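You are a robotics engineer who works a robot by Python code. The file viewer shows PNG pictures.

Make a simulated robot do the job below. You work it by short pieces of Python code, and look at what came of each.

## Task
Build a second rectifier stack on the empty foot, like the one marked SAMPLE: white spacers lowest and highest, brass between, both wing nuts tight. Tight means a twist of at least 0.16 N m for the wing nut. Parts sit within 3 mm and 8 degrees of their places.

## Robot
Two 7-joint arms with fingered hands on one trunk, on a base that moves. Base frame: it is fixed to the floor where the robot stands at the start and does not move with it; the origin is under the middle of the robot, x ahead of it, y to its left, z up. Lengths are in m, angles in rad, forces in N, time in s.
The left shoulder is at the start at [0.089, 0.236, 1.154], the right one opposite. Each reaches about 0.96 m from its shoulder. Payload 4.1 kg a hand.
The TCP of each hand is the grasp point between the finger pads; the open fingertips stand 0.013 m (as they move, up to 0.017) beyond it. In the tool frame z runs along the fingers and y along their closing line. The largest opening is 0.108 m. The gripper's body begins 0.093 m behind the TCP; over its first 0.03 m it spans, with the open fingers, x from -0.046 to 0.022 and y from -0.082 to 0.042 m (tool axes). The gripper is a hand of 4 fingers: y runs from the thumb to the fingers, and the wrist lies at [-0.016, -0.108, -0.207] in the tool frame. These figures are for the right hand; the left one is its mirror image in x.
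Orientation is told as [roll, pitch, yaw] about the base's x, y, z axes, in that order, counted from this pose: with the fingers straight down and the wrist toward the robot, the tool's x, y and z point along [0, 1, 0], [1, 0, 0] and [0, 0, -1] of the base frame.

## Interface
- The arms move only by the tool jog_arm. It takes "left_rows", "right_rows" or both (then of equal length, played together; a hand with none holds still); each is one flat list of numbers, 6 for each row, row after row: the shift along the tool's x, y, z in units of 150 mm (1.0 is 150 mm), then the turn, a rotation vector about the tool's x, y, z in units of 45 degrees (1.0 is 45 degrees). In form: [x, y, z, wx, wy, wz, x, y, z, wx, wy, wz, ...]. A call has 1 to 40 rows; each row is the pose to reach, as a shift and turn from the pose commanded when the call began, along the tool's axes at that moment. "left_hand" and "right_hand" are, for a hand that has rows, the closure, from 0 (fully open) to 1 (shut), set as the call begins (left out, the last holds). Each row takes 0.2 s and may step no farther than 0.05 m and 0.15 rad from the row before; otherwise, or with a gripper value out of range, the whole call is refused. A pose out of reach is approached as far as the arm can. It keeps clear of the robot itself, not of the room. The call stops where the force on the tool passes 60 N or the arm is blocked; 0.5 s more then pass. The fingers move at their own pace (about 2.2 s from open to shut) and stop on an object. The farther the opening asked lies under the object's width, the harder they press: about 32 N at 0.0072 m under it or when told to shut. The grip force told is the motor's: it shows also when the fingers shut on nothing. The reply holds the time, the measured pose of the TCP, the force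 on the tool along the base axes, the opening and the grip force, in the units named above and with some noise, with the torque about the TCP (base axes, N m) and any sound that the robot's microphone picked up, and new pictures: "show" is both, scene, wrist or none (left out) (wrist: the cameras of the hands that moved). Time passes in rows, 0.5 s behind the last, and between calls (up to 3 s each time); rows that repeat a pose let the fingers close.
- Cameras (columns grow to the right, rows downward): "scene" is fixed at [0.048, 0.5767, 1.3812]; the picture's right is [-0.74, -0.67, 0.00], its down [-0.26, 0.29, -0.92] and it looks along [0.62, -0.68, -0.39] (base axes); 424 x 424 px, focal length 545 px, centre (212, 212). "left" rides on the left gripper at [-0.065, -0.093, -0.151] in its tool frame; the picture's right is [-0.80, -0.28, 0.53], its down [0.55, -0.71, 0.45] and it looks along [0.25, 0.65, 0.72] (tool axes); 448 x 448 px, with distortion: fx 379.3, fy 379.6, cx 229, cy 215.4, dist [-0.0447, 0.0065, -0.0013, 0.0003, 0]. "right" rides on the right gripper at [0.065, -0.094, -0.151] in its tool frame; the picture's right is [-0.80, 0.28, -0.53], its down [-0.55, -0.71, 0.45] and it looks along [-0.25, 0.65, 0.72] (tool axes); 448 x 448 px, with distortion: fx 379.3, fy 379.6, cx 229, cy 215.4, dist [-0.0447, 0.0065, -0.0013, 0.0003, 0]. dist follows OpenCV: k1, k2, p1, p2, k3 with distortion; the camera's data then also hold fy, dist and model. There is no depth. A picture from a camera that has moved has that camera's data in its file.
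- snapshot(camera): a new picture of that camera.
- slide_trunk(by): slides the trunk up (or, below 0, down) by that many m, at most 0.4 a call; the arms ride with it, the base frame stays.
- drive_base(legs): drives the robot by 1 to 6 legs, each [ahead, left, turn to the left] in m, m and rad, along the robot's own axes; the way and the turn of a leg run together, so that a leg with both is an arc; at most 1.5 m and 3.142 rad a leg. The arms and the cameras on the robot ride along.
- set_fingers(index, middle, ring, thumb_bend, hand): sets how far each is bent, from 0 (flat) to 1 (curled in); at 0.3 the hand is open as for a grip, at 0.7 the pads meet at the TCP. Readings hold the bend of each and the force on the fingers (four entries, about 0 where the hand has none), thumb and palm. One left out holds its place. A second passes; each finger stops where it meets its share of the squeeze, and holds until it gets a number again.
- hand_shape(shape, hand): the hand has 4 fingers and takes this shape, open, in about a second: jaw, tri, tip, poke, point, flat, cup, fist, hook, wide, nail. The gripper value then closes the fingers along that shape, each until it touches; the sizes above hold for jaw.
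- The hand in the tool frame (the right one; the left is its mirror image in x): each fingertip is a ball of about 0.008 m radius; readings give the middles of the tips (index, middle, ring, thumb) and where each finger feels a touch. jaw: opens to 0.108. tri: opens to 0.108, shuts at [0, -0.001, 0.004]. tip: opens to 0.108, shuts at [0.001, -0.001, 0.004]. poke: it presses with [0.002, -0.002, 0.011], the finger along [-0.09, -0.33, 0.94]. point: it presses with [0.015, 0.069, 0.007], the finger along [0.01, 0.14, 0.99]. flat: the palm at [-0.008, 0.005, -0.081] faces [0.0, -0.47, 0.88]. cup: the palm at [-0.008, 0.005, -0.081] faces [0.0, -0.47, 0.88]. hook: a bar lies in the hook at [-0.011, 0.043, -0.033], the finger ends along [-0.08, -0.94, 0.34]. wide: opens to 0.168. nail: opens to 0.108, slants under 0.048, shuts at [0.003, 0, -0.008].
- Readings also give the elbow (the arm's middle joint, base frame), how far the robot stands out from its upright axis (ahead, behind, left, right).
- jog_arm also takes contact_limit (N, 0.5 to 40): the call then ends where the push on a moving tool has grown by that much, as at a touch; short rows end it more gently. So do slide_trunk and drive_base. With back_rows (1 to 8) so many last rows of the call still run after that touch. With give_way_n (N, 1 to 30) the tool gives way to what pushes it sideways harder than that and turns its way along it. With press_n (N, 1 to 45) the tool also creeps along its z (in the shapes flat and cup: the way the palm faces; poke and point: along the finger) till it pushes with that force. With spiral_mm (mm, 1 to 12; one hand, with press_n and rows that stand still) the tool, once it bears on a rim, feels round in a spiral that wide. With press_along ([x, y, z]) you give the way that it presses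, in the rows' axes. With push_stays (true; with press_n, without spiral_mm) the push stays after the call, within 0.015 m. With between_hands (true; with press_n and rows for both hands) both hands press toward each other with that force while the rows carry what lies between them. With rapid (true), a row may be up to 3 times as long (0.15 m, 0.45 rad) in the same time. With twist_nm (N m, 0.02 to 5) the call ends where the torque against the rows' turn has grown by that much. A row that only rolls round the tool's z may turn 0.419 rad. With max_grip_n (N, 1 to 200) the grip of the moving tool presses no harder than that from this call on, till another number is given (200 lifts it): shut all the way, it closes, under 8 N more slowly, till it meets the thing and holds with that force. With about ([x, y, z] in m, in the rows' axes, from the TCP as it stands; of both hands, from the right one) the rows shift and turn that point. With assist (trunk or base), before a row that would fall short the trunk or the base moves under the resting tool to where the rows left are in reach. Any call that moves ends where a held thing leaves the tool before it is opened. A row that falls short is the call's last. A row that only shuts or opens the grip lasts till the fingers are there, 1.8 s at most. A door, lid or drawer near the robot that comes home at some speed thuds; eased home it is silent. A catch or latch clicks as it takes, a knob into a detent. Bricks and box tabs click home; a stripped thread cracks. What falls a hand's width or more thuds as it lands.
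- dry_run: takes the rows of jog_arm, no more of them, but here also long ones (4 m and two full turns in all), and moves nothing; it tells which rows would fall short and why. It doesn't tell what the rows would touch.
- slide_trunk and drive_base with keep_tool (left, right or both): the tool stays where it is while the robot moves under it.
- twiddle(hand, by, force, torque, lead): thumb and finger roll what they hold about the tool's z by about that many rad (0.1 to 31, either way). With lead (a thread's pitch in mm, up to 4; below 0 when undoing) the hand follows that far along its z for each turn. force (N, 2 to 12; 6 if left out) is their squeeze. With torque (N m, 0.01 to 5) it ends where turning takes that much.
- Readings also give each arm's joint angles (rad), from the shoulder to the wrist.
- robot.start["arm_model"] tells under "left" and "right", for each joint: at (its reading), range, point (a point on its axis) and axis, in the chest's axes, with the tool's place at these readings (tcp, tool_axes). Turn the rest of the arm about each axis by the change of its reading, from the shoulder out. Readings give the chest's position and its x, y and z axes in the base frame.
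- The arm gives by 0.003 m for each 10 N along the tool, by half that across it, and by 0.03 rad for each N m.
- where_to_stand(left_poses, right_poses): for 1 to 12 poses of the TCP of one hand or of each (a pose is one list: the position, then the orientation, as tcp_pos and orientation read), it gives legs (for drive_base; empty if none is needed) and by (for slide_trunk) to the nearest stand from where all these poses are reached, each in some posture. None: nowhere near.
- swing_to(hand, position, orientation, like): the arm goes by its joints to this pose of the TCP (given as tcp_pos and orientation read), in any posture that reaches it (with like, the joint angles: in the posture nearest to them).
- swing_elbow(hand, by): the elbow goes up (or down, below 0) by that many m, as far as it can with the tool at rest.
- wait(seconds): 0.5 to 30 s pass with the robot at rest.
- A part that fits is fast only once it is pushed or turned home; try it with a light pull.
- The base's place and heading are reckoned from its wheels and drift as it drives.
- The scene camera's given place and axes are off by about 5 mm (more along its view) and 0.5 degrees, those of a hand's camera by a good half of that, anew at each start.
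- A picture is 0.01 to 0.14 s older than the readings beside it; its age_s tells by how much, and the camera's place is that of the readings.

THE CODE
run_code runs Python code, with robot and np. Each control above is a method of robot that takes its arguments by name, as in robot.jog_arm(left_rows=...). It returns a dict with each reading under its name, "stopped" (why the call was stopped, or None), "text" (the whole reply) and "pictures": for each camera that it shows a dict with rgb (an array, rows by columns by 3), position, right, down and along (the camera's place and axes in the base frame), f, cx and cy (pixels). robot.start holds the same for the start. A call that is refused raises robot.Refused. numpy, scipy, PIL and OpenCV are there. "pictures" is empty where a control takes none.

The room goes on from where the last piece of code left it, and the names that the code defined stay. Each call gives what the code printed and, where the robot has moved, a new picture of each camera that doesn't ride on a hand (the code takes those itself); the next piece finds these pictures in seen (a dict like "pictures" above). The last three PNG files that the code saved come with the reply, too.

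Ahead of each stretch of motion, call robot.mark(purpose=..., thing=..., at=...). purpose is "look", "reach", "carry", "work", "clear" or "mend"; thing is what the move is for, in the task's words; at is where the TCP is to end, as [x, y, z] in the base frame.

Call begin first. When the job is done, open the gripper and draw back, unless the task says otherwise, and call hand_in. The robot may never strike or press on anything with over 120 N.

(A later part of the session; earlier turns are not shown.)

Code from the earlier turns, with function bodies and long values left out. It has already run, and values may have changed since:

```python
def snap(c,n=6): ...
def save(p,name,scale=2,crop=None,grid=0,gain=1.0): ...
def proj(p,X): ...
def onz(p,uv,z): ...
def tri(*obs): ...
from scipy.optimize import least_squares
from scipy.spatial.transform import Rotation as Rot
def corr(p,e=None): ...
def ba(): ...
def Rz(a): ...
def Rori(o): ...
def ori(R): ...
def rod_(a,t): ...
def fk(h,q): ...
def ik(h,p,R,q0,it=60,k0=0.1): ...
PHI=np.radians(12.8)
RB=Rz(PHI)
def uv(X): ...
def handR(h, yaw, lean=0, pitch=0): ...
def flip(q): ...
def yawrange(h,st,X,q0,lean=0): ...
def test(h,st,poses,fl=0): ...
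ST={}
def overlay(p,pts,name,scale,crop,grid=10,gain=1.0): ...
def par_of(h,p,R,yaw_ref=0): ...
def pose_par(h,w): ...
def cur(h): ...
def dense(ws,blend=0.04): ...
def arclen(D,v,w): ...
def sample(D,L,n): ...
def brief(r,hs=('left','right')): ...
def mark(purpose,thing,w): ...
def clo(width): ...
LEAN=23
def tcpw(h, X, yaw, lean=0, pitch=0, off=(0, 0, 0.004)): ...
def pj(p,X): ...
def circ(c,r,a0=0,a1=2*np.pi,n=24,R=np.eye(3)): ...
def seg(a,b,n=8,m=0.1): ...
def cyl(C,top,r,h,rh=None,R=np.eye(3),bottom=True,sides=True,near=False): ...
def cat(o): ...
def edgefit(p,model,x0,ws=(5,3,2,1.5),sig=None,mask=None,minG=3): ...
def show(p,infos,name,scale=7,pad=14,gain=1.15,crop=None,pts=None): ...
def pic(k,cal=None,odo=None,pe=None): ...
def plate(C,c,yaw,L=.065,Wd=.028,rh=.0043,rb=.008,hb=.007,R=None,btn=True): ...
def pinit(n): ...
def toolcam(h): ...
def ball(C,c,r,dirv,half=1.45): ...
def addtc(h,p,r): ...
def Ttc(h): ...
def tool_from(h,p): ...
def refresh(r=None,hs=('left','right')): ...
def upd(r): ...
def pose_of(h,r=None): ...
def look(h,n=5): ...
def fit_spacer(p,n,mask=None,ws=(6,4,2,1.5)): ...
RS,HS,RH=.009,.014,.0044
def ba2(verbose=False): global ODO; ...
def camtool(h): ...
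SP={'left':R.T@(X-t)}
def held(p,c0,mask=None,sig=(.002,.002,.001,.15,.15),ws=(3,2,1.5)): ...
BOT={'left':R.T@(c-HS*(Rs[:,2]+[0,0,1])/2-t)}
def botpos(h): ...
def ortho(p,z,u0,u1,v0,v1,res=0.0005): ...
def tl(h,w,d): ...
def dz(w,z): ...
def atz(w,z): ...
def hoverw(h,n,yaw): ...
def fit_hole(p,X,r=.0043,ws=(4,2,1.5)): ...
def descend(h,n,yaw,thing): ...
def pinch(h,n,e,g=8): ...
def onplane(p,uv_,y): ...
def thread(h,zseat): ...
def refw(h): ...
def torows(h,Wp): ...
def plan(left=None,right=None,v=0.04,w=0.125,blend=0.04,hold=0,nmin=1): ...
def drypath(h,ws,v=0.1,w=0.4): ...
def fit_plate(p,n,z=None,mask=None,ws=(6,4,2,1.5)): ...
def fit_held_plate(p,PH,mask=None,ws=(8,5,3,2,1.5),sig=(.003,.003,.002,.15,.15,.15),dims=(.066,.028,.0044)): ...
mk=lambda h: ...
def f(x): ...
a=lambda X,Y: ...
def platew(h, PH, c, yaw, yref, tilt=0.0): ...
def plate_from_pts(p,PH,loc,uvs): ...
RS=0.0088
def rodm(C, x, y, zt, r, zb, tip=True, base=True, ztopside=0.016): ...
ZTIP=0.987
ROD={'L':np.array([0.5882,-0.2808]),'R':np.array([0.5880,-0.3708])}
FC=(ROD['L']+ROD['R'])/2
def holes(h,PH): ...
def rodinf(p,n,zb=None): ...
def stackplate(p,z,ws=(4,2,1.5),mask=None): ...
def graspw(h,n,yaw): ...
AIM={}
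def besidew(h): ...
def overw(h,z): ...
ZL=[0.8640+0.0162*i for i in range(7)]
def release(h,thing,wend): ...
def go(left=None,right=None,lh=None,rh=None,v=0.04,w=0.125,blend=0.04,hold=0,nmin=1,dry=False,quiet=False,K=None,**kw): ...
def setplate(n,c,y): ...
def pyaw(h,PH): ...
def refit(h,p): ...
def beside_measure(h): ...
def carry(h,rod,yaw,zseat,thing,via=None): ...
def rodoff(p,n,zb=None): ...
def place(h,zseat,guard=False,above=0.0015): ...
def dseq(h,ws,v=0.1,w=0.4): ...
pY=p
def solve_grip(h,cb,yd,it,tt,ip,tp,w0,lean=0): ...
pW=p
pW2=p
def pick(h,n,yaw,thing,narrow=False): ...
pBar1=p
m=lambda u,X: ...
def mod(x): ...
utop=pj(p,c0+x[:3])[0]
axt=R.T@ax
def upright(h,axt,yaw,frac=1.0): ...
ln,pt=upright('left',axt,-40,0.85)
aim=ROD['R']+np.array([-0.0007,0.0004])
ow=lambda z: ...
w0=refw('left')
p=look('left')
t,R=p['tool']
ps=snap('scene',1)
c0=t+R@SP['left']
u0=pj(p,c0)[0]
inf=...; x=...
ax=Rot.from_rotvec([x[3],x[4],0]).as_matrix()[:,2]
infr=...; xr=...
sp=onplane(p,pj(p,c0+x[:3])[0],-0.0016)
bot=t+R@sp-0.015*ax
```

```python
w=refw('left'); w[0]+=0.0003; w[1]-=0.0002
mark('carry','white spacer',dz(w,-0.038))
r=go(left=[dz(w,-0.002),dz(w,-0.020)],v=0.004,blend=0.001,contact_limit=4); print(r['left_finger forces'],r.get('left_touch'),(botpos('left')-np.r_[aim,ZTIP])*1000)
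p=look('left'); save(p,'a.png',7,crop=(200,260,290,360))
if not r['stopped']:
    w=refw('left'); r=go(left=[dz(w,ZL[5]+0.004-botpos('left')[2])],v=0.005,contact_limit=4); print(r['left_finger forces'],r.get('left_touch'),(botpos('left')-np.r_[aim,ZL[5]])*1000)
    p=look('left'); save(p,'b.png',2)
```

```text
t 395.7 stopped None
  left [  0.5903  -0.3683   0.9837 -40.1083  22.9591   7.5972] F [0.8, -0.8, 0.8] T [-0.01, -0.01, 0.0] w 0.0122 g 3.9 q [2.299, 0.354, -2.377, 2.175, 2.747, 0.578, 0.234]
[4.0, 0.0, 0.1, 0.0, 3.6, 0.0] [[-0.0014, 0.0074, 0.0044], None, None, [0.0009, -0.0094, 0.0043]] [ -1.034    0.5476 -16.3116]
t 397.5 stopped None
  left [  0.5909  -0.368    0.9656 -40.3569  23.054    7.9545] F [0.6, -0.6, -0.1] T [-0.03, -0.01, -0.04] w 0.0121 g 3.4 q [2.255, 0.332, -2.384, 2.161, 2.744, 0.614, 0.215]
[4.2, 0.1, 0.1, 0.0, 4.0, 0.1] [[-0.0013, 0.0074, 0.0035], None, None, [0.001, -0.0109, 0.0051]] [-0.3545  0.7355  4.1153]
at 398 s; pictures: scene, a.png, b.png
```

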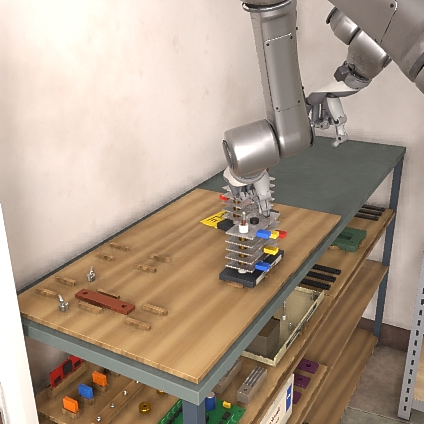

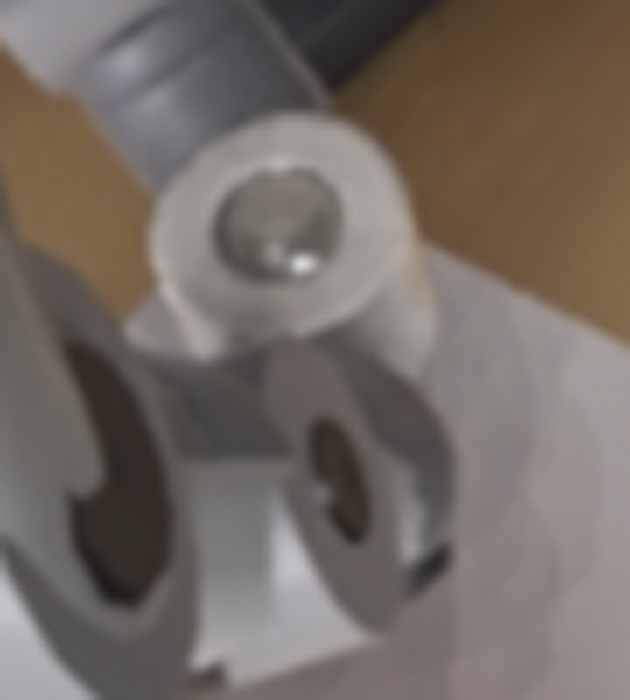

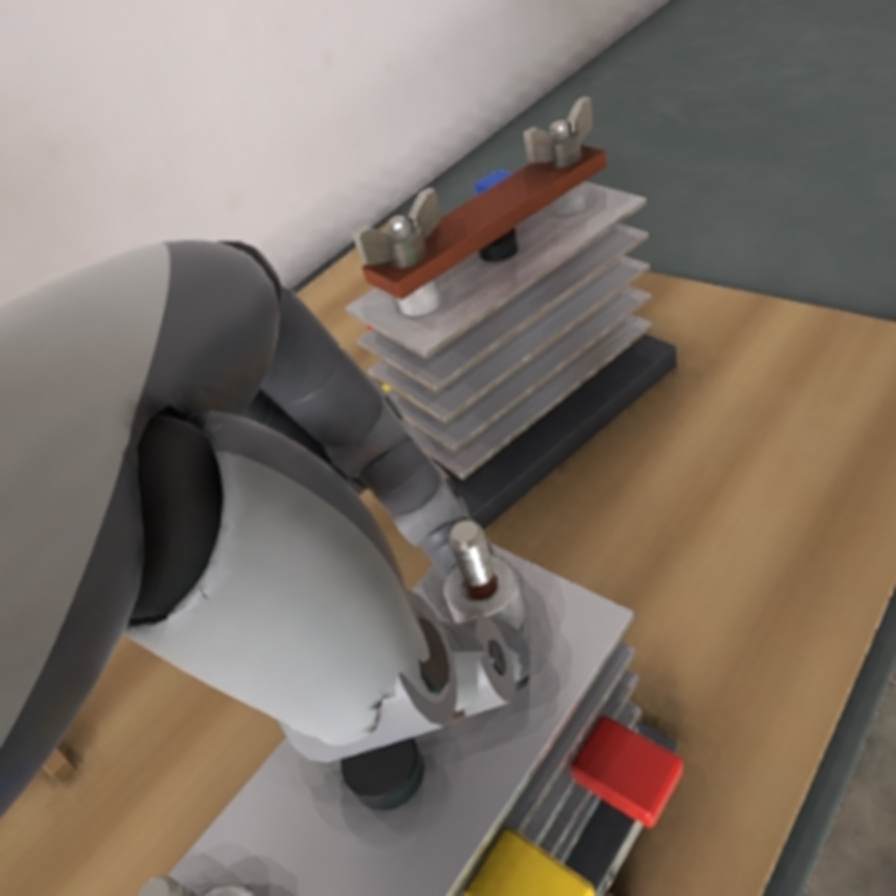

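```python
save(pBar1,'a.png',5,crop=(50,370,230,448),grid=10)
save(pY,'b.png',6,crop=(190,340,320,448),grid=10)
save(pW2,'c.png',2)
```

```text
at 398 s; pictures: a.png, b.png, c.png
```

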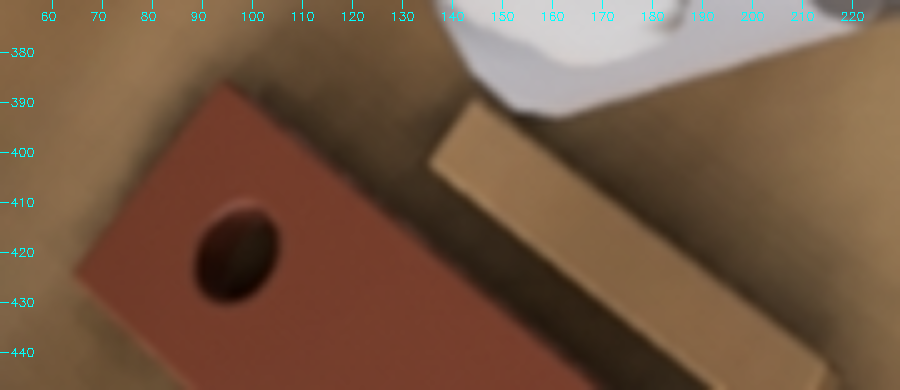

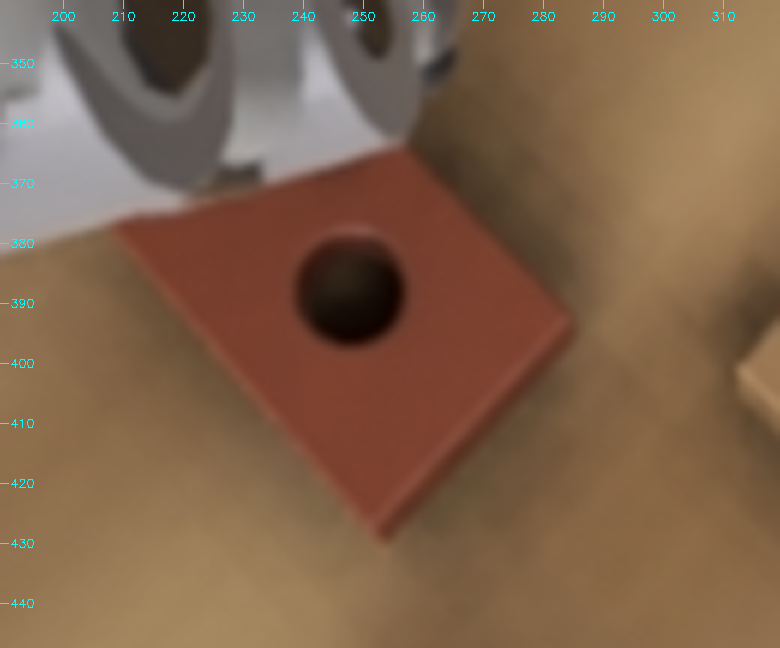

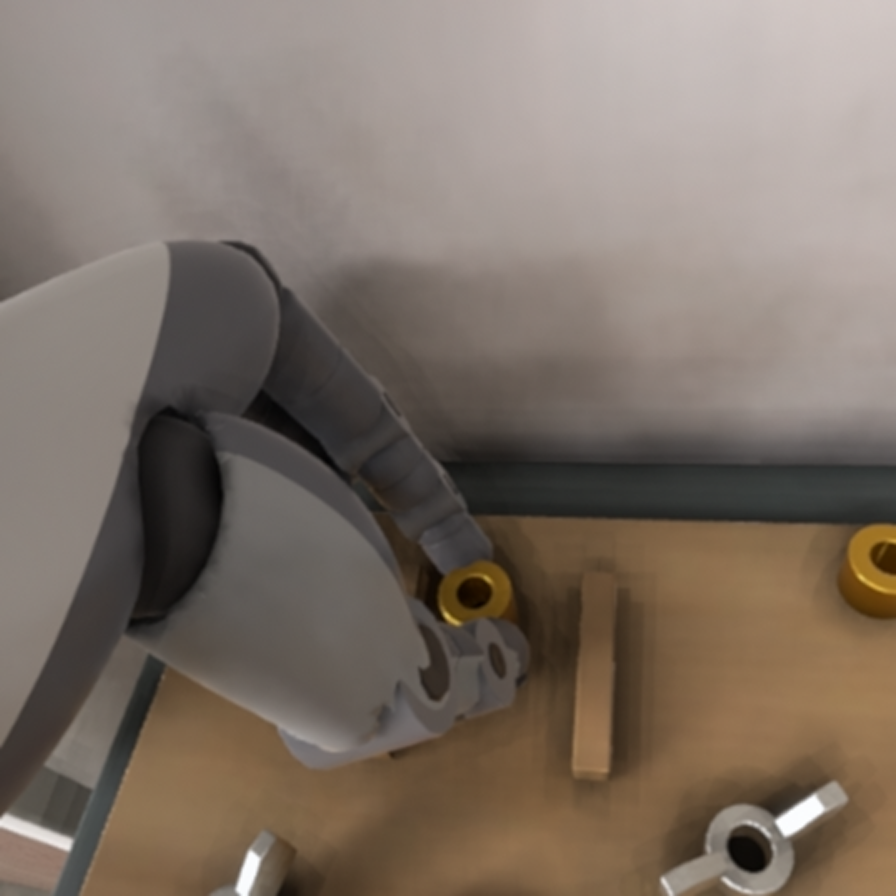

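```python
ps=snap('scene',1); save(ps,'a.png',6,crop=(20,250,180,345),grid=10)
for z in (0.856,0.858):
    print(z,'far',[uv(onz(pBar1,q,z))[:2].round(4).tolist() for q in [(94.3,385.5),(64.5,424),(97,420)]],'strip',[uv(onz(pBar1,q,z))[:2].round(4).tolist() for q in [(144.5,389),(135.3,402),(215,442)]])
    print(z,'near',[uv(onz(pY,q,z))[:2].round(4).tolist() for q in [(284.5,392),(252,427),(247.8,387.3)]])
    print(z,'farW',[uv(onz(pW,q,z))[:2].round(4).tolist() for q in [(243,425.5),(291,429.5)]])
print(uv(tri((pBar1,(94.3,385.5)),(pW,(291,429.5)))[0]) if isinstance(tri((pBar1,(94.3,385.5)),(pW,(291,429.5))),tuple) else uv(tri((pBar1,(94.3,385.5)),(pW,(291,429.5)))))
```

```text
0.856 far [[0.824, -0.0905], [0.824, -0.067], [0.8094, -0.0786]] strip [[0.7971, -0.1047], [0.7971, -0.0969], [0.7493, -0.1046]]
0.856 near [[0.7025, -0.0902], [0.7024, -0.0672], [0.7173, -0.0785]]
0.856 farW [[0.8229, -0.0679], [0.8236, -0.0914]]
0.858 far [[0.8227, -0.0906], [0.8227, -0.0673], [0.8083, -0.0789]] strip [[0.7962, -0.1047], [0.7961, -0.0969], [0.7488, -0.1046]]
0.858 near [[0.7021, -0.0899], [0.7019, -0.0672], [0.7167, -0.0783]]
0.858 farW [[0.8226, -0.0683], [0.8233, -0.0915]]
[ 0.8235 -0.091   0.8568]
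at 398 s; pictures: a.png
```

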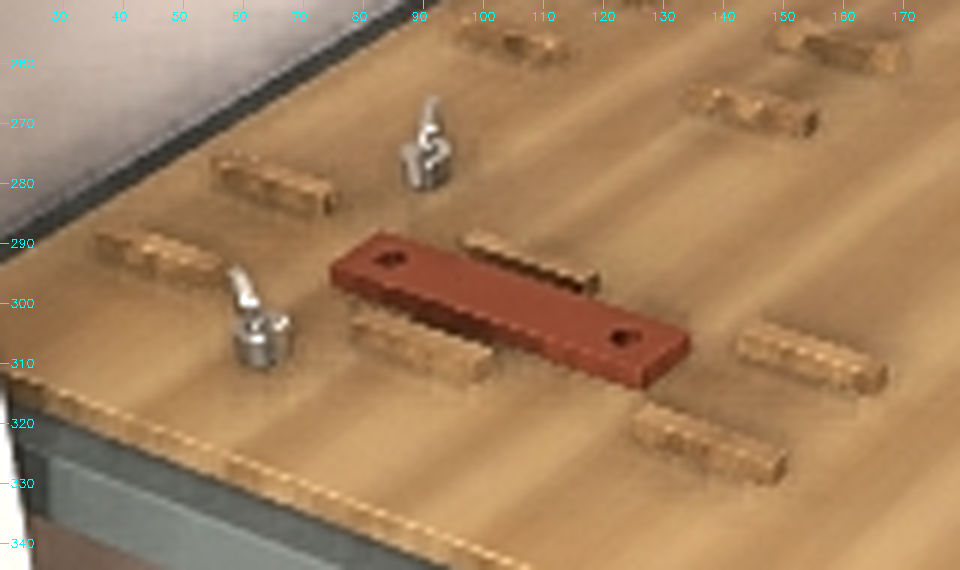

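```python
p=look('left'); pS=p
save(p,'a.png',12,crop=(168,85,245,165),grid=5)
save(p,'b.png',12,crop=(250,40,320,110),grid=5)
```

```text
at 398 s; pictures: a.png, b.png
```

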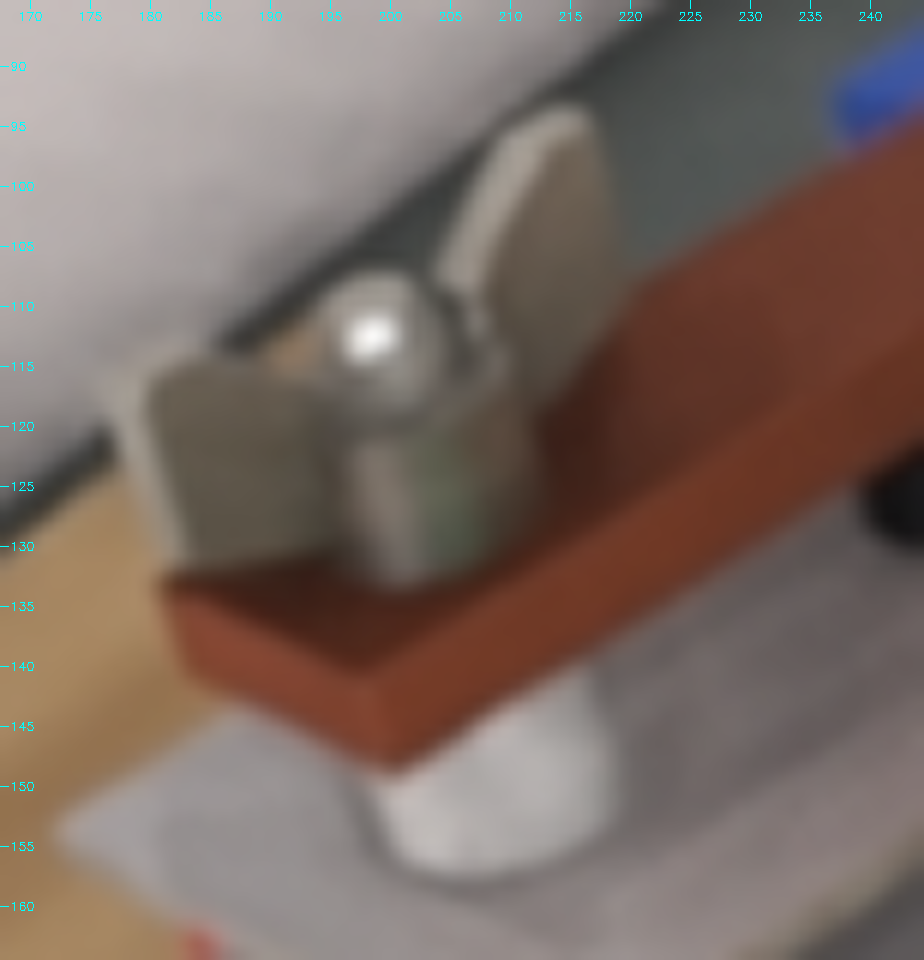

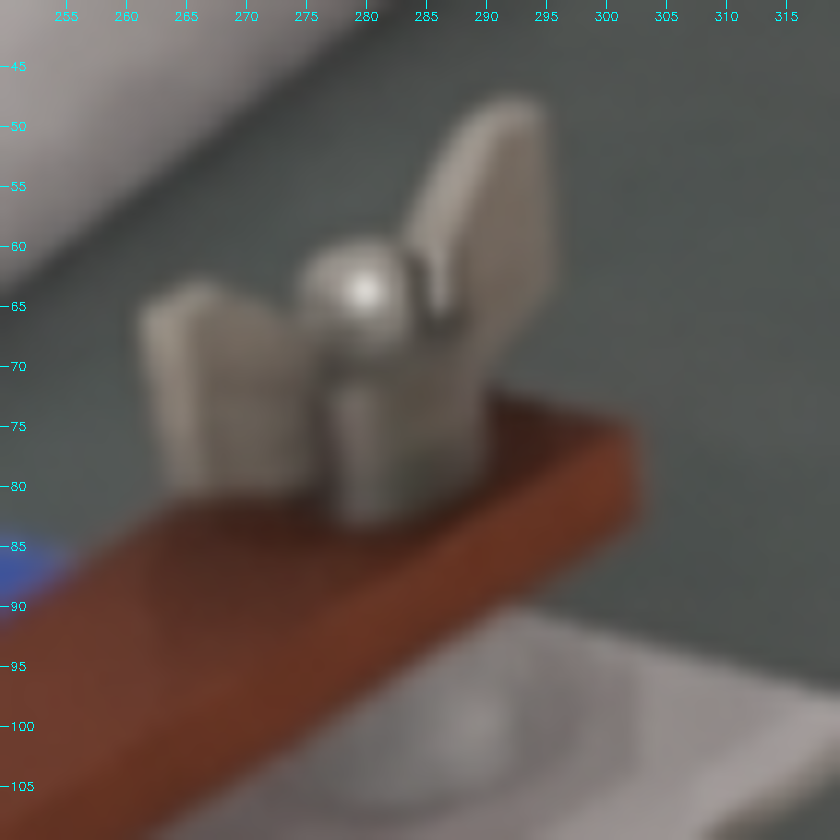

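```python
def vert(p,top,bot,zb):
    B=onz(p,bot,zb); s=least_squares(lambda h:(pj(p,B+[0,0,h[0]])[0]-top),[0.005]); return uv(B),s.x[0]*1000,s.fun.round(1)
print(vert(pS,(197.8,140.7),(199.8,149.6),0.9637))
print(vert(pS,(302.3,75),(302.9,82.8),0.9637))
print(vert(pS,(180.6,132.7),(182.8,141),0.9637))
for zb in (0.9697,0.9717):
    print('hub',vert(pS,(201.5,121),(204.5,133),zb))
    print('hub',vert(pS,(281,71.5),(282.3,83),zb))
# nut on the board: W1 in pW / pW2
for q,q2,n in [((379.5,397),(375,425),'bore'),((415.5,372.5),(420.5,394.5),'tipR'),((346.5,411),(333,443),'tipL'),((407.5,377.5),(410,400.5),'kneeR'),((392,388.7),(390.5,413.5),'rootR')]:
    print(n,uv(tri((pW,q),(pW2,q2))))
```

```text
(array([ 0.696 , -0.4628,  0.9637]), np.float64(7.926867177342509), array([-0.7,  0.2]))
(array([ 0.6723, -0.5805,  0.9637]), np.float64(7.290745186478419), array([-0.1,  0. ]))
(array([ 0.7188, -0.4674,  0.9637]), np.float64(7.66944382918169), array([-0.6,  0.2]))
hub (array([ 0.7002, -0.476 ,  0.9697]), np.float64(10.602939563311187), array([-0.5,  0.1]))
hub (array([ 0.6836, -0.5652,  0.9697]), np.float64(10.507084881494944), array([-0.2,  0. ]))
hub (array([ 0.6975, -0.4736,  0.9717]), np.float64(10.459667071268054), array([-0.5,  0.1]))
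hub (array([ 0.6811, -0.5616,  0.9717]), np.float64(10.365107629258707), array([-0.2,  0. ]))
Traceback (most recent call last):
  File "code159", line 11, in <module>
    print(n,uv(tri((pW,q),(pW2,q2))))
            ~~^^^^^^^^^^^^^^^^^^^^^^
  File "code7", line 28, in uv
    def uv(X): return RB.T@np.array(X)
                           ~~~~~~~~^^^
ValueError: setting an array element with a sequence. The requested array has an inhomogeneous shape after 1 dimensions. The detected shape was (2,) + inhomogeneous part.
at 398 s; pictures: none, as the robot has not moved
```

```python
for q,q2,n in [((379.5,397),(375,425),'bore'),((415.5,372.5),(420.5,394.5),'tipR'),((346.5,411),(333,443),'tipL'),((407.5,377.5),(410,400.5),'kneeR'),((392,388.7),(390.5,413.5),'rootR')]:
    X=tri((pW,q),(pW2,q2)); print(n,uv(X[0]),X[1:])
w0=refw('left'); wu=tl('left',w0,[0,0,-0.05])
print('+90 -> 0')
W=dseq('left',[wu,[.65,-.25,1.03,10,12,3],[.728,-.079,.95,90,0,0],[.728,-.079,.863,90,0,0],[.72,-.09,.96,80,0,0],[.63,-.29,1.01,0,0,0],[.588,-.29,.975,0,0,0]],v=0.05,w=0.15)
print('-90 -> 0')
W=dseq('left',[wu,[.65,-.25,1.03,-60,12,3],[.728,-.079,.95,-90,0,0],[.728,-.079,.863,-90,0,0],[.72,-.09,.96,-80,0,0],[.63,-.36,1.01,0,0,0],[.588,-.36,.975,0,0,0]],v=0.05,w=0.15)
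print(ST["left joints allow a turn about the tool's z of"],ST["right joints allow a turn about the tool's z of"])
print([ (j['range']) for j in robot.start['arm_model']['left']['joints']] if 'joints' in robot.start['arm_model']['left'] else robot.start['arm_model']['left'].keys())
```

```text
bore [ 0.8407 -0.1319  0.862 ] ([array([-1. , -0.3]), array([1.3, 0.5])],)
tipR [ 0.8557 -0.1516  0.8539] ([array([-0.6,  0. ]), array([ 0.7, -0. ])],)
tipL [ 0.8314 -0.116   0.8707] ([array([-1.2, -0.7]), array([1.4, 0.9])],)
kneeR [ 0.8527 -0.1472  0.8548] ([array([-0.9, -0.1]), array([1.1, 0.1])],)
rootR [ 0.8474 -0.1395  0.8527] ([array([-1.1, -0.2]), array([1.3, 0.3])],)
+90 -> 0
left 32 left hand would fall short: row 5, 6, 7, 8, 9, 10, 11, 12, 13, 14, 15, 16, 17, 18, 19, 20, 21, 22, 23, 24, 25, 26, 27, 28, 29, 30, 31, 32 (row 5: joint 3, 5 at its end (1 is at the shoulder); short by 0.012 m and 0.122 rad; another posture of the arm reaches the last pose; with assist the robot looks for a place from which the rows are in reach)
-90 -> 0
left 24 every row is in reach
[4.887, -0.175] [4.887, -0.873]
dict_keys(['at', 'range', 'point', 'axis', 'slides', 'tcp', 'tool_axes'])
at 398 s; pictures: scene
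```

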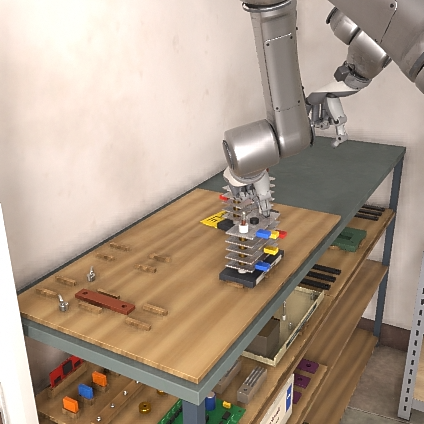

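```python
gw=np.array([0.727,-0.0788,0.8635,-90,0,0]); hw=atz(gw,0.91)
path=[wu,np.r_[0.64,-0.26,1.03,-55,15,4],np.r_[0.715,-0.10,0.97,-84,2,0],hw]
W=dseq('left',path+[gw,[.72,-.09,.96,-100,0,0],[.64,-.29,1.01,-180,0,0],[.588,-.29,.975,-180,0,0]],v=0.05,w=0.15)
r=release('left','white spacer',wu); print(r['left_finger forces'],r.get('left_touch'))
mark('reach','clamp bar',gw)
r=go(left=path,v=0.04,blend=0.025)
r=upd(robot.hand_shape(shape='tri',hand='left')); brief(r,['left']); print(r['left_fingertips'])
p=look('left'); save(p,'a.png',2)
```

```text
left 23 every row is in reach
[0.1, 0.0, 0.0, 0.0, 1.0, 0.0] [None, None, None, [0.0085, -0.025, 0.0119]]
t 402.9 stopped None
  left [  0.7254  -0.0785   0.9096 -89.9451   0.1648   0.1171] F [-0.5, 0.9, 0.6] T [-0.05, 0.02, 0.0] w 0.0271 g 0.0 q [1.41, 1.051, -1.562, 1.595, 2.248, -0.843, -1.07]
t 403.8 stopped None
  left [  0.7256  -0.0787   0.9096 -89.9569   0.1747   0.1202] F [0.3, -0.2, -0.6] T [0.01, 0.02, 0.02] w 0.1025 g 0.1 q [1.41, 1.049, -1.56, 1.595, 2.248, -0.843, -1.07]
[[-0.0084, 0.0602, 0.0043], [0.0102, 0.056, 0.0053], [0.0268, -0.0076, -0.0602], [0.0076, -0.06, 0.0026]]
at 404 s; pictures: scene, a.png
```

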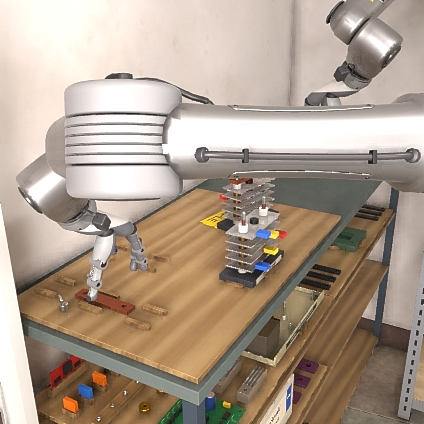

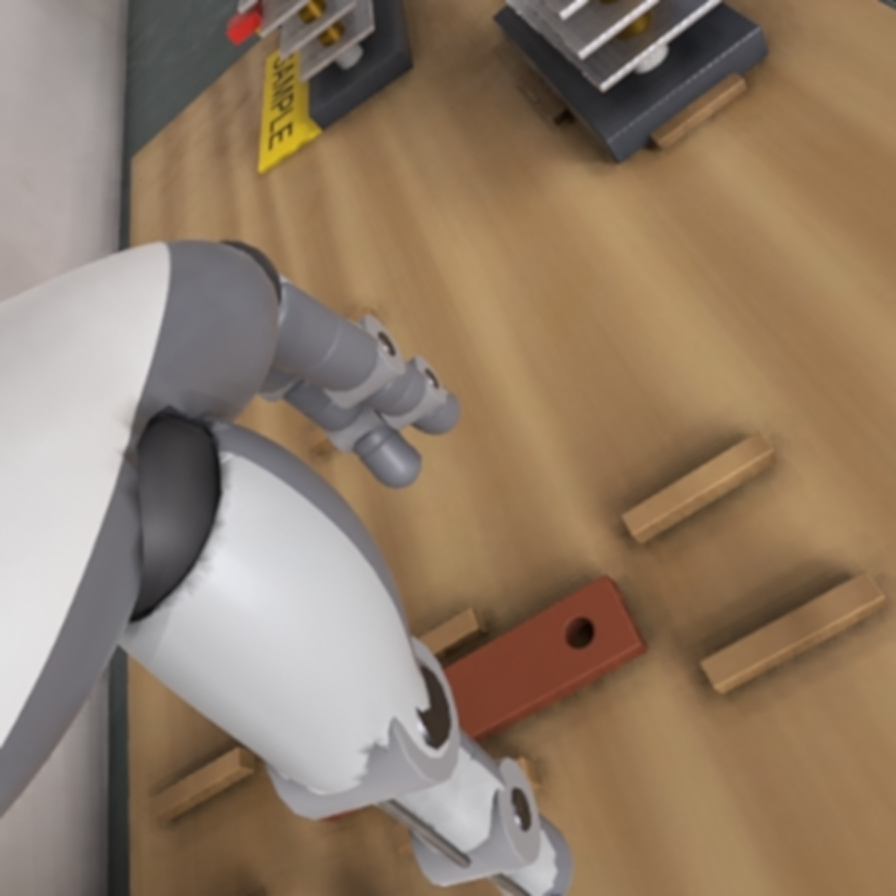

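```python
c0=RB@np.array([0.7626,-0.0788,0.858]); y0=PHI-np.pi/2
x,inf=edgefit(p,lambda x:plate(p['position'],np.r_[x[:2],0.858],x[2],x[3],x[4],x[5],btn=False),np.r_[c0[:2],y0,0.06,0.012,0.0044],ws=(4,2,1.5),mask=lambda u,X:u[:,0]>245,sig=np.array([.003,.003,.01,.002,.002,.001]))
print(uv(np.r_[x[:2],0]),np.degrees(x[2]-PHI),x[3:],inf['med']); show(p,[inf],'b.png',5,crop=(200,270,370,400))
print('strip end',[uv(onz(p,q,0.857)).round(4) for q in [(237,304),(241,311)]],[uv(onz(p,q,0.857)).round(4) for q in [(311,258),(316,266),(350,331),(356,340)]])
```

```text
[ 0.7633 -0.0782  0.    ] -89.98257977850416 [0.0601 0.0121 0.0044] 0.11235215530356983
strip end [array([ 0.7477, -0.1037,  0.857 ]), array([ 0.7467, -0.0979,  0.857 ])] [array([ 0.6912, -0.1043,  0.857 ]), array([ 0.6909, -0.0979,  0.857 ]), array([ 0.6913, -0.0545,  0.857 ]), array([ 0.6907, -0.0489,  0.857 ])]
at 404 s; pictures: b.png
```

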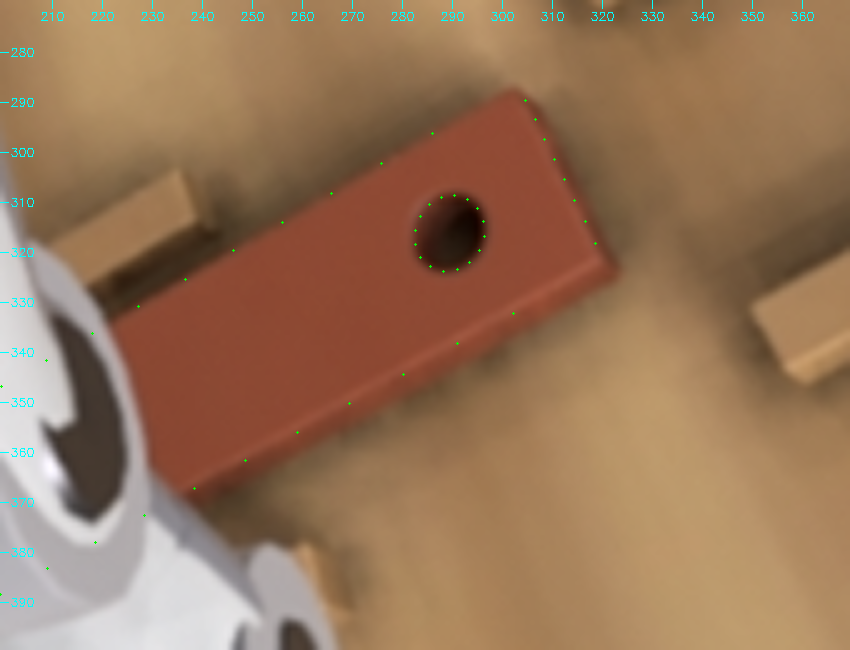

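```python
cBar=np.r_[x[:2],0.858]; yBar=x[2]
gw=np.array([0.7262,-0.0784,0.865,-90,0,0])
r=go(left=[dz(gw,0.015),gw],v=0.0075,lh=clo(0.036),blend=0.008); print(r['left_fingertips'],r.get('left_touch'))
p=look('left')
def fitbar(p,c,y,mask=None):
    x,inf=edgefit(p,lambda x:plate(p['position'],np.r_[x[:2],0.858],x[2],.06,.012,.0044,btn=False),np.r_[c[:2],y],ws=(4,2,1.5),mask=mask,sig=np.array([.003,.003,.005])); return np.r_[x[:2],0.858],x[2],inf
c,y,inf=fitbar(p,cBar,yBar,mk('left')); t,R=pose_of('left'); print('bar in tool',R.T@(c-t)*1000,np.degrees(y-PHI),inf['med']); show(p,[inf],'a.png',4,crop=(80,220,320,420))
```

```text
t 406.0 stopped None
  left [  0.7279  -0.0797   0.8637 -89.8686   0.0973   0.0373] F [0.2, 0.0, 0.4] T [-0.01, 0.0, 0.0] w 0.0361 g 0.0 q [1.346, 1.0, -1.569, 1.543, 2.232, -0.805, -1.119]
[[-0.0087, 0.0267, 0.004], [0.0085, 0.0263, 0.0036], [0.0268, -0.0076, -0.0602], [0.0017, -0.0266, 0.0029]] None
bar in tool [34.0288 -1.8792  5.619 ] -90.05701676426449 0.30248393094572723
at 406 s; pictures: scene, a.png
```

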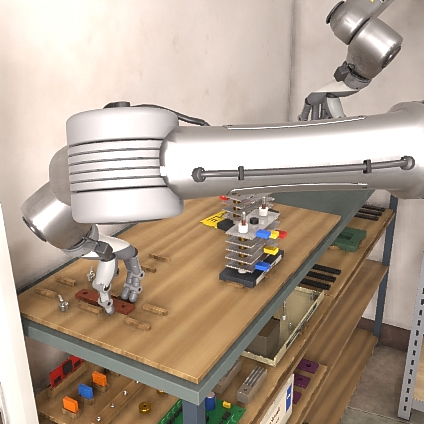

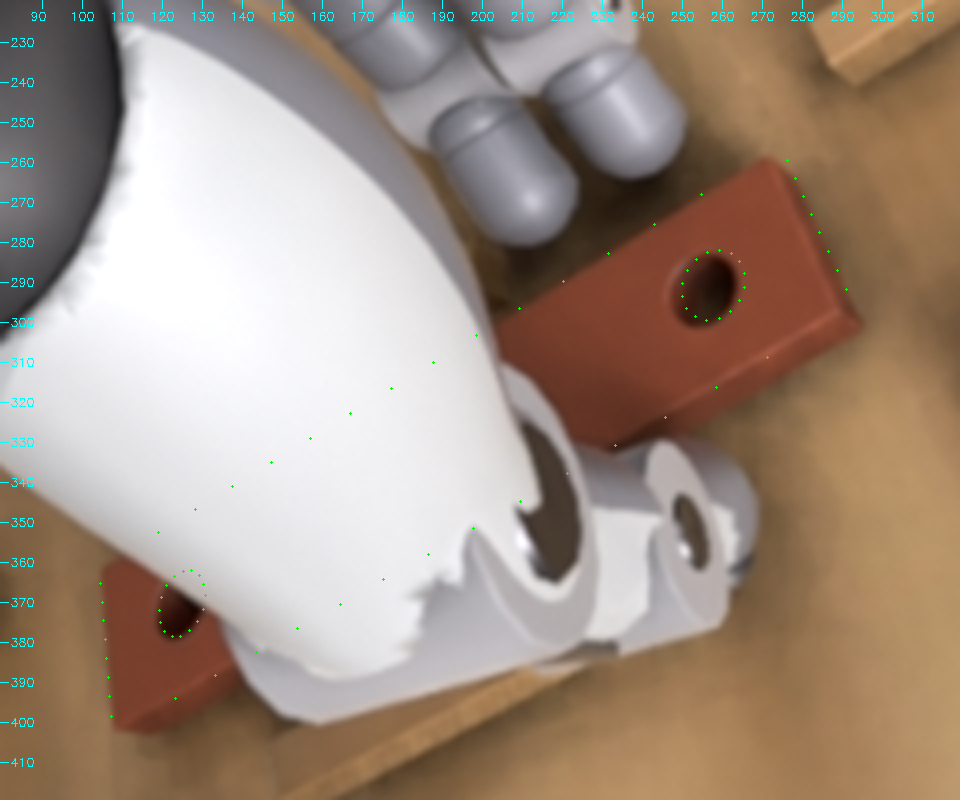

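```python
w=tl('left',refw('left'),[0,-0.0010,0.0005])
r=go(left=[w],nmin=1,hold=3,press_n=2.5); print(r.get('left_touch'),r['left_finger forces'])
r=go(left=[refw('left')],nmin=1,hold=4,press_n=2.5,lh=1.0,max_grip_n=14); print(r['left_fingertips'],r.get('left_touch'),r['left_finger forces'])
p=look('left'); save(p,'a.png',4,crop=(80,220,320,420),grid=10)
```

```text
t 407.0 stopped None
  left [  0.7262  -0.0786   0.8629 -89.9417   0.2086   0.1786] F [0.1, -0.1, 3.3] T [0.04, 0.01, 0.03] w 0.0365 g 0.1 q [1.34, 0.998, -1.567, 1.539, 2.231, -0.805, -1.122]
[[-0.0144, 0.0274, 0.0131], [0.015, 0.0238, 0.0127], None, [-0.0017, -0.0298, 0.0132]] [1.3, 0.5, 0.0, 0.1, 1.7, 0.0]
t 408.5 stopped None
  left [  0.7273  -0.0773   0.8626 -89.9348   0.1729   0.1566] F [1.1, -0.6, 2.6] T [0.03, 0.01, -0.06] w 0.0203 g 13.6 q [1.34, 1.0, -1.567, 1.538, 2.231, -0.808, -1.124]
[[-0.0092, 0.0155, 0.0038], [0.0098, 0.0162, 0.0045], [0.0266, -0.007, -0.0639], [0.0011, -0.0184, 0.0024]] [[-0.0093, 0.0114, 0.0047], [0.0104, 0.0118, 0.0048], None, [0.0002, -0.0126, 0.0051]] [4.9, 6.3, 0.1, 0.0, 10.7, 0.0]
at 409 s; pictures: scene, a.png
```

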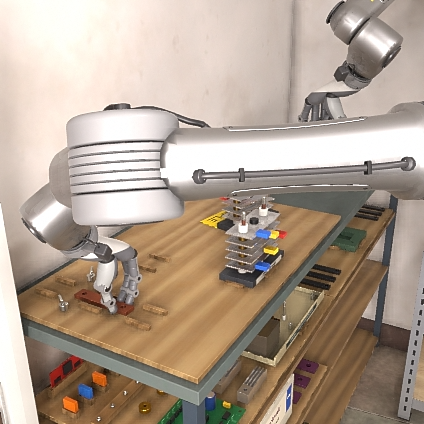

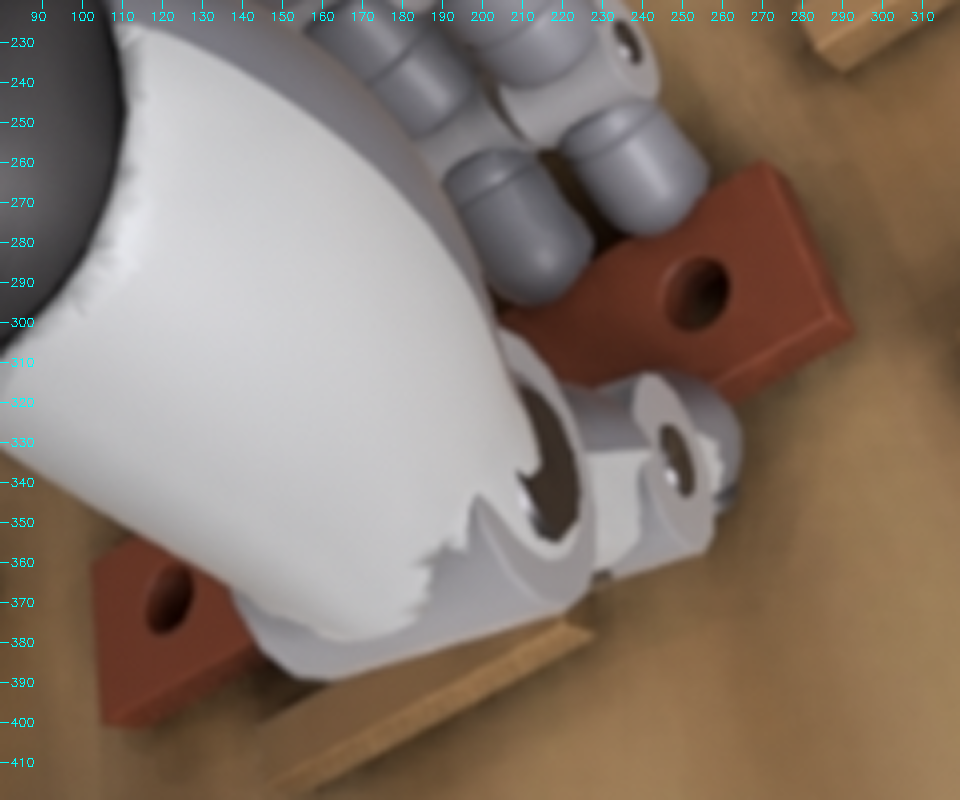

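```python
t,R=pose_of('left'); PB=dict(c=R.T@(cBar-t),R=R.T@Rz(yBar))
def fit_bar_held(p,PH,ws=(4,2,1.5)):
    t,R=p['tool']; c0=t+R@PH['c']; Rp=R@PH['R']
    def RR(x): return Rp@Rot.from_rotvec(x[3:]).as_matrix()
    def mod(x):
        o=plate(p['position'],c0+x[:3],0,.06,.012,.0044,R=RR(x),btn=False)
        Rm=RR(x); cc=c0+x[:3]; out=[o[4],o[5]]
        # silhouette edges: top edge if the side face is hidden, else the bottom edge
        for a,b,n in (((1,1),(1,-1),(1,0,0)),((-1,1),(-1,-1),(-1,0,0)),((1,1),(-1,1),(0,1,0)),((1,-1),(-1,-1),(0,-1,0))):
            A=cc+Rm@[a[0]*.012,a[1]*.06,0]; B=cc+Rm@[b[0]*.012,b[1]*.06,0]
            vis=(t+R@np.array([-0.065,-0.093,-0.151])-(c0+Rp@np.array(n)*np.array([.012,.06,0])@np.abs(n)))@(Rp@np.array(n,float))>0
            if vis: A=A-0.008*Rm[:,2]; B=B-0.008*Rm[:,2]
            out.append(seg(A,B,30 if n[0] else 8))
        return out
    msk=lambda u,X:((u[:,0]>243)&(u[:,1]<318)&(u[:,1]>(281-(u[:,0]-243)*0.0 if False else 0))&~((u[:,0]<260)&(u[:,1]<279)))|((u[:,0]<138)&(u[:,1]>357+0.62*(u[:,0]-113)))
    x,inf=edgefit(p,mod,np.zeros(6),ws=ws,sig=np.array([.003,.003,.002,.15,.05,.1]),mask=msk)
    Rn=RR(x); print('bar shift',x[:3]*1000,'rot',np.degrees(x[3:]),'normal',uv(Rn[:,2]),'med',round(inf['med'],2),inf['n'])
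    return dict(c=R.T@(c0+x[:3]-t),R=R.T@Rn),inf
PB,inf=fit_bar_held(p,PB); print(PB['c']*1000); show(p,[inf],'b.png',4,crop=(80,220,320,420))
wp=platew('left',PB,np.r_[FC,0.9717],-180,-180); print(wp)
mark('carry','clamp bar',wp)
w0=refw('left')
r=go(left=[dz(w0,0.022)],v=0.004); print(r['left_fingertips'],r.get('left_touch'),r['left_finger forces'])
p=look('left'); PB,inf=fit_bar_held(p,PB,ws=(7,4,2,1.5)); print(PB['c']*1000); show(p,[inf],'a.png',4,crop=(80,220,320,420))
```

```text
bar shift [ 0.9927 -0.281  -1.9111] rot [-0.1734  2.4634  1.4402] normal [ 0.0036 -0.0429  0.9991] med 0.2 40
[36.921   1.3658  6.4023]
[   0.5907   -0.2889    0.978  -181.3957   -0.0295    2.6177]
t 410.8 stopped None
  left [  0.728   -0.0768   0.8826 -89.9803   0.2113   0.1574] F [0.1, 0.0, -0.6] T [-0.01, 0.02, -0.02] w 0.0115 g 14.0 q [1.365, 1.025, -1.555, 1.564, 2.231, -0.827, -1.096]
[[-0.009, 0.0105, 0.0041], [0.0108, 0.0122, 0.0046], [0.0266, -0.0039, -0.0696], [0.0004, -0.0152, 0.0034]] [[-0.0081, 0.0056, 0.0051], [0.0103, 0.0072, 0.005], None, [0.0045, -0.0159, 0.0113]] [4.6, 6.5, 0.0, 0.0, 12.6, 0.0]
bar shift [  4.013   -3.9972 -11.5331] rot [3.8336 2.9705 3.7927] normal [-0.0595 -0.0983  0.9934] med 0.5 33
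[39.9896  6.1222 17.9373]
at 411 s; pictures: scene, b.png, a.png
```

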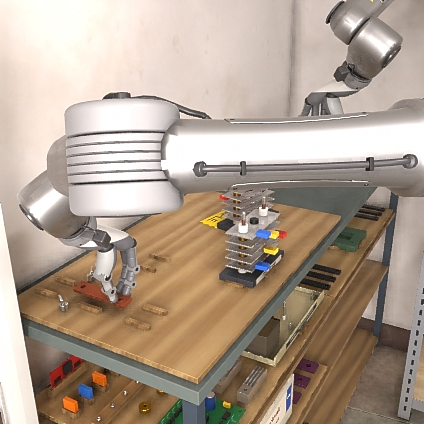

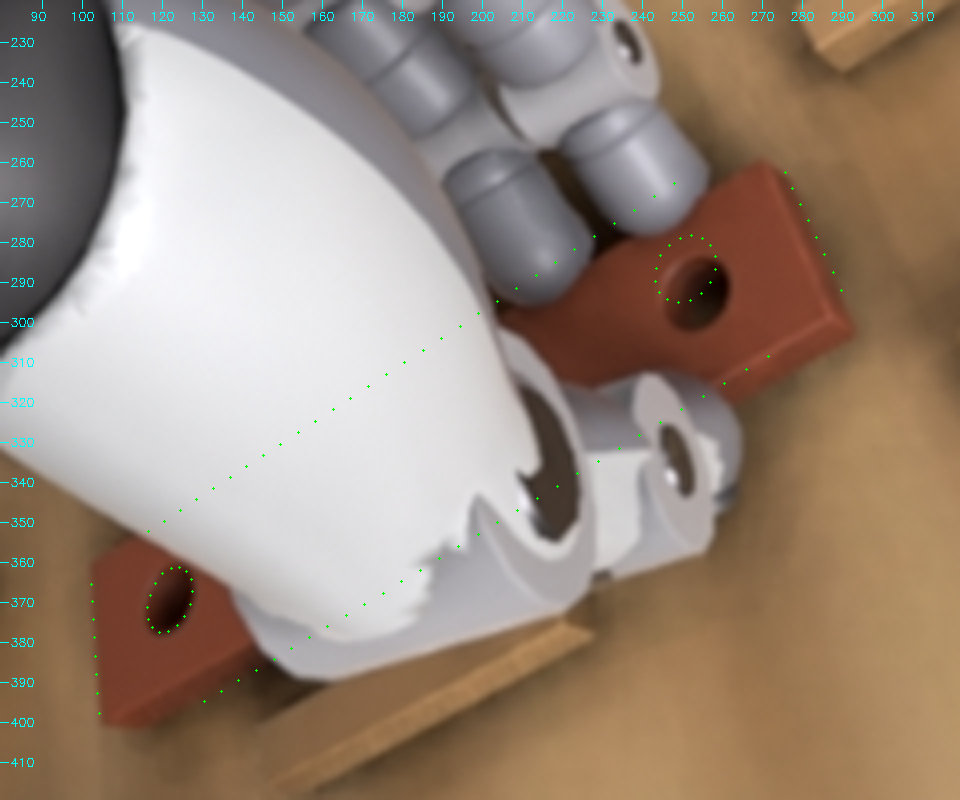

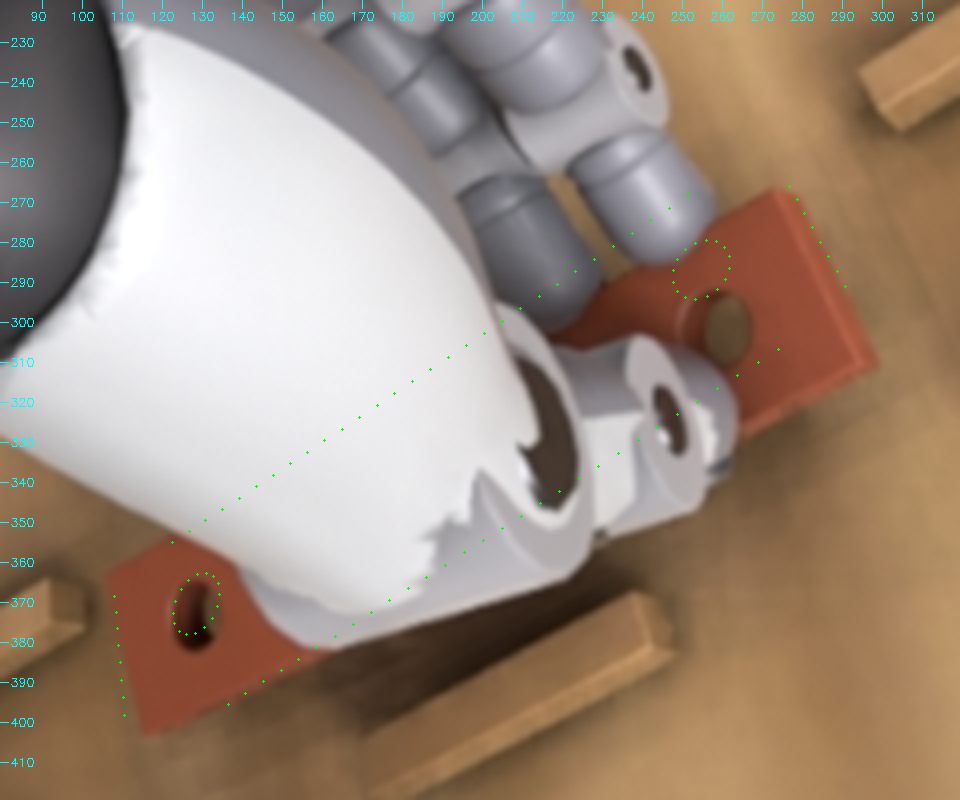

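```python
pa=p
r=upd(robot.wait(seconds=3)); print(r['left_fingertips'],r.get('left_touch'),r['left_finger forces'],r['left_force'],r['left_width'])
p=look('left')
loc=[[0,-.045,0],[0,.045,0],[.012,-.06,0],[-.012,-.06,0],[.012,.06,0],[-.012,.06,0]]
save(pa,'a.png',9,crop=(225,255,310,335),grid=5); save(p,'b.png',9,crop=(225,255,310,335),grid=5)
save(p,'c.png',9,crop=(95,340,180,415),grid=5)
```

```text
[[-0.0103, 0.0119, 0.0045], [0.0087, 0.0122, 0.004], [0.0266, -0.0039, -0.0696], [-0.0001, -0.0155, 0.0022]] [[-0.0099, 0.006, 0.005], [0.0094, 0.0072, 0.0055], None, [0.0053, -0.0162, 0.0115]] [4.9, 7.3, 0.1, 0.0, 13.3, 0.1] [0.1, -0.4, -1.5] 0.012
at 414 s; pictures: scene, a.png, b.png, c.png
```

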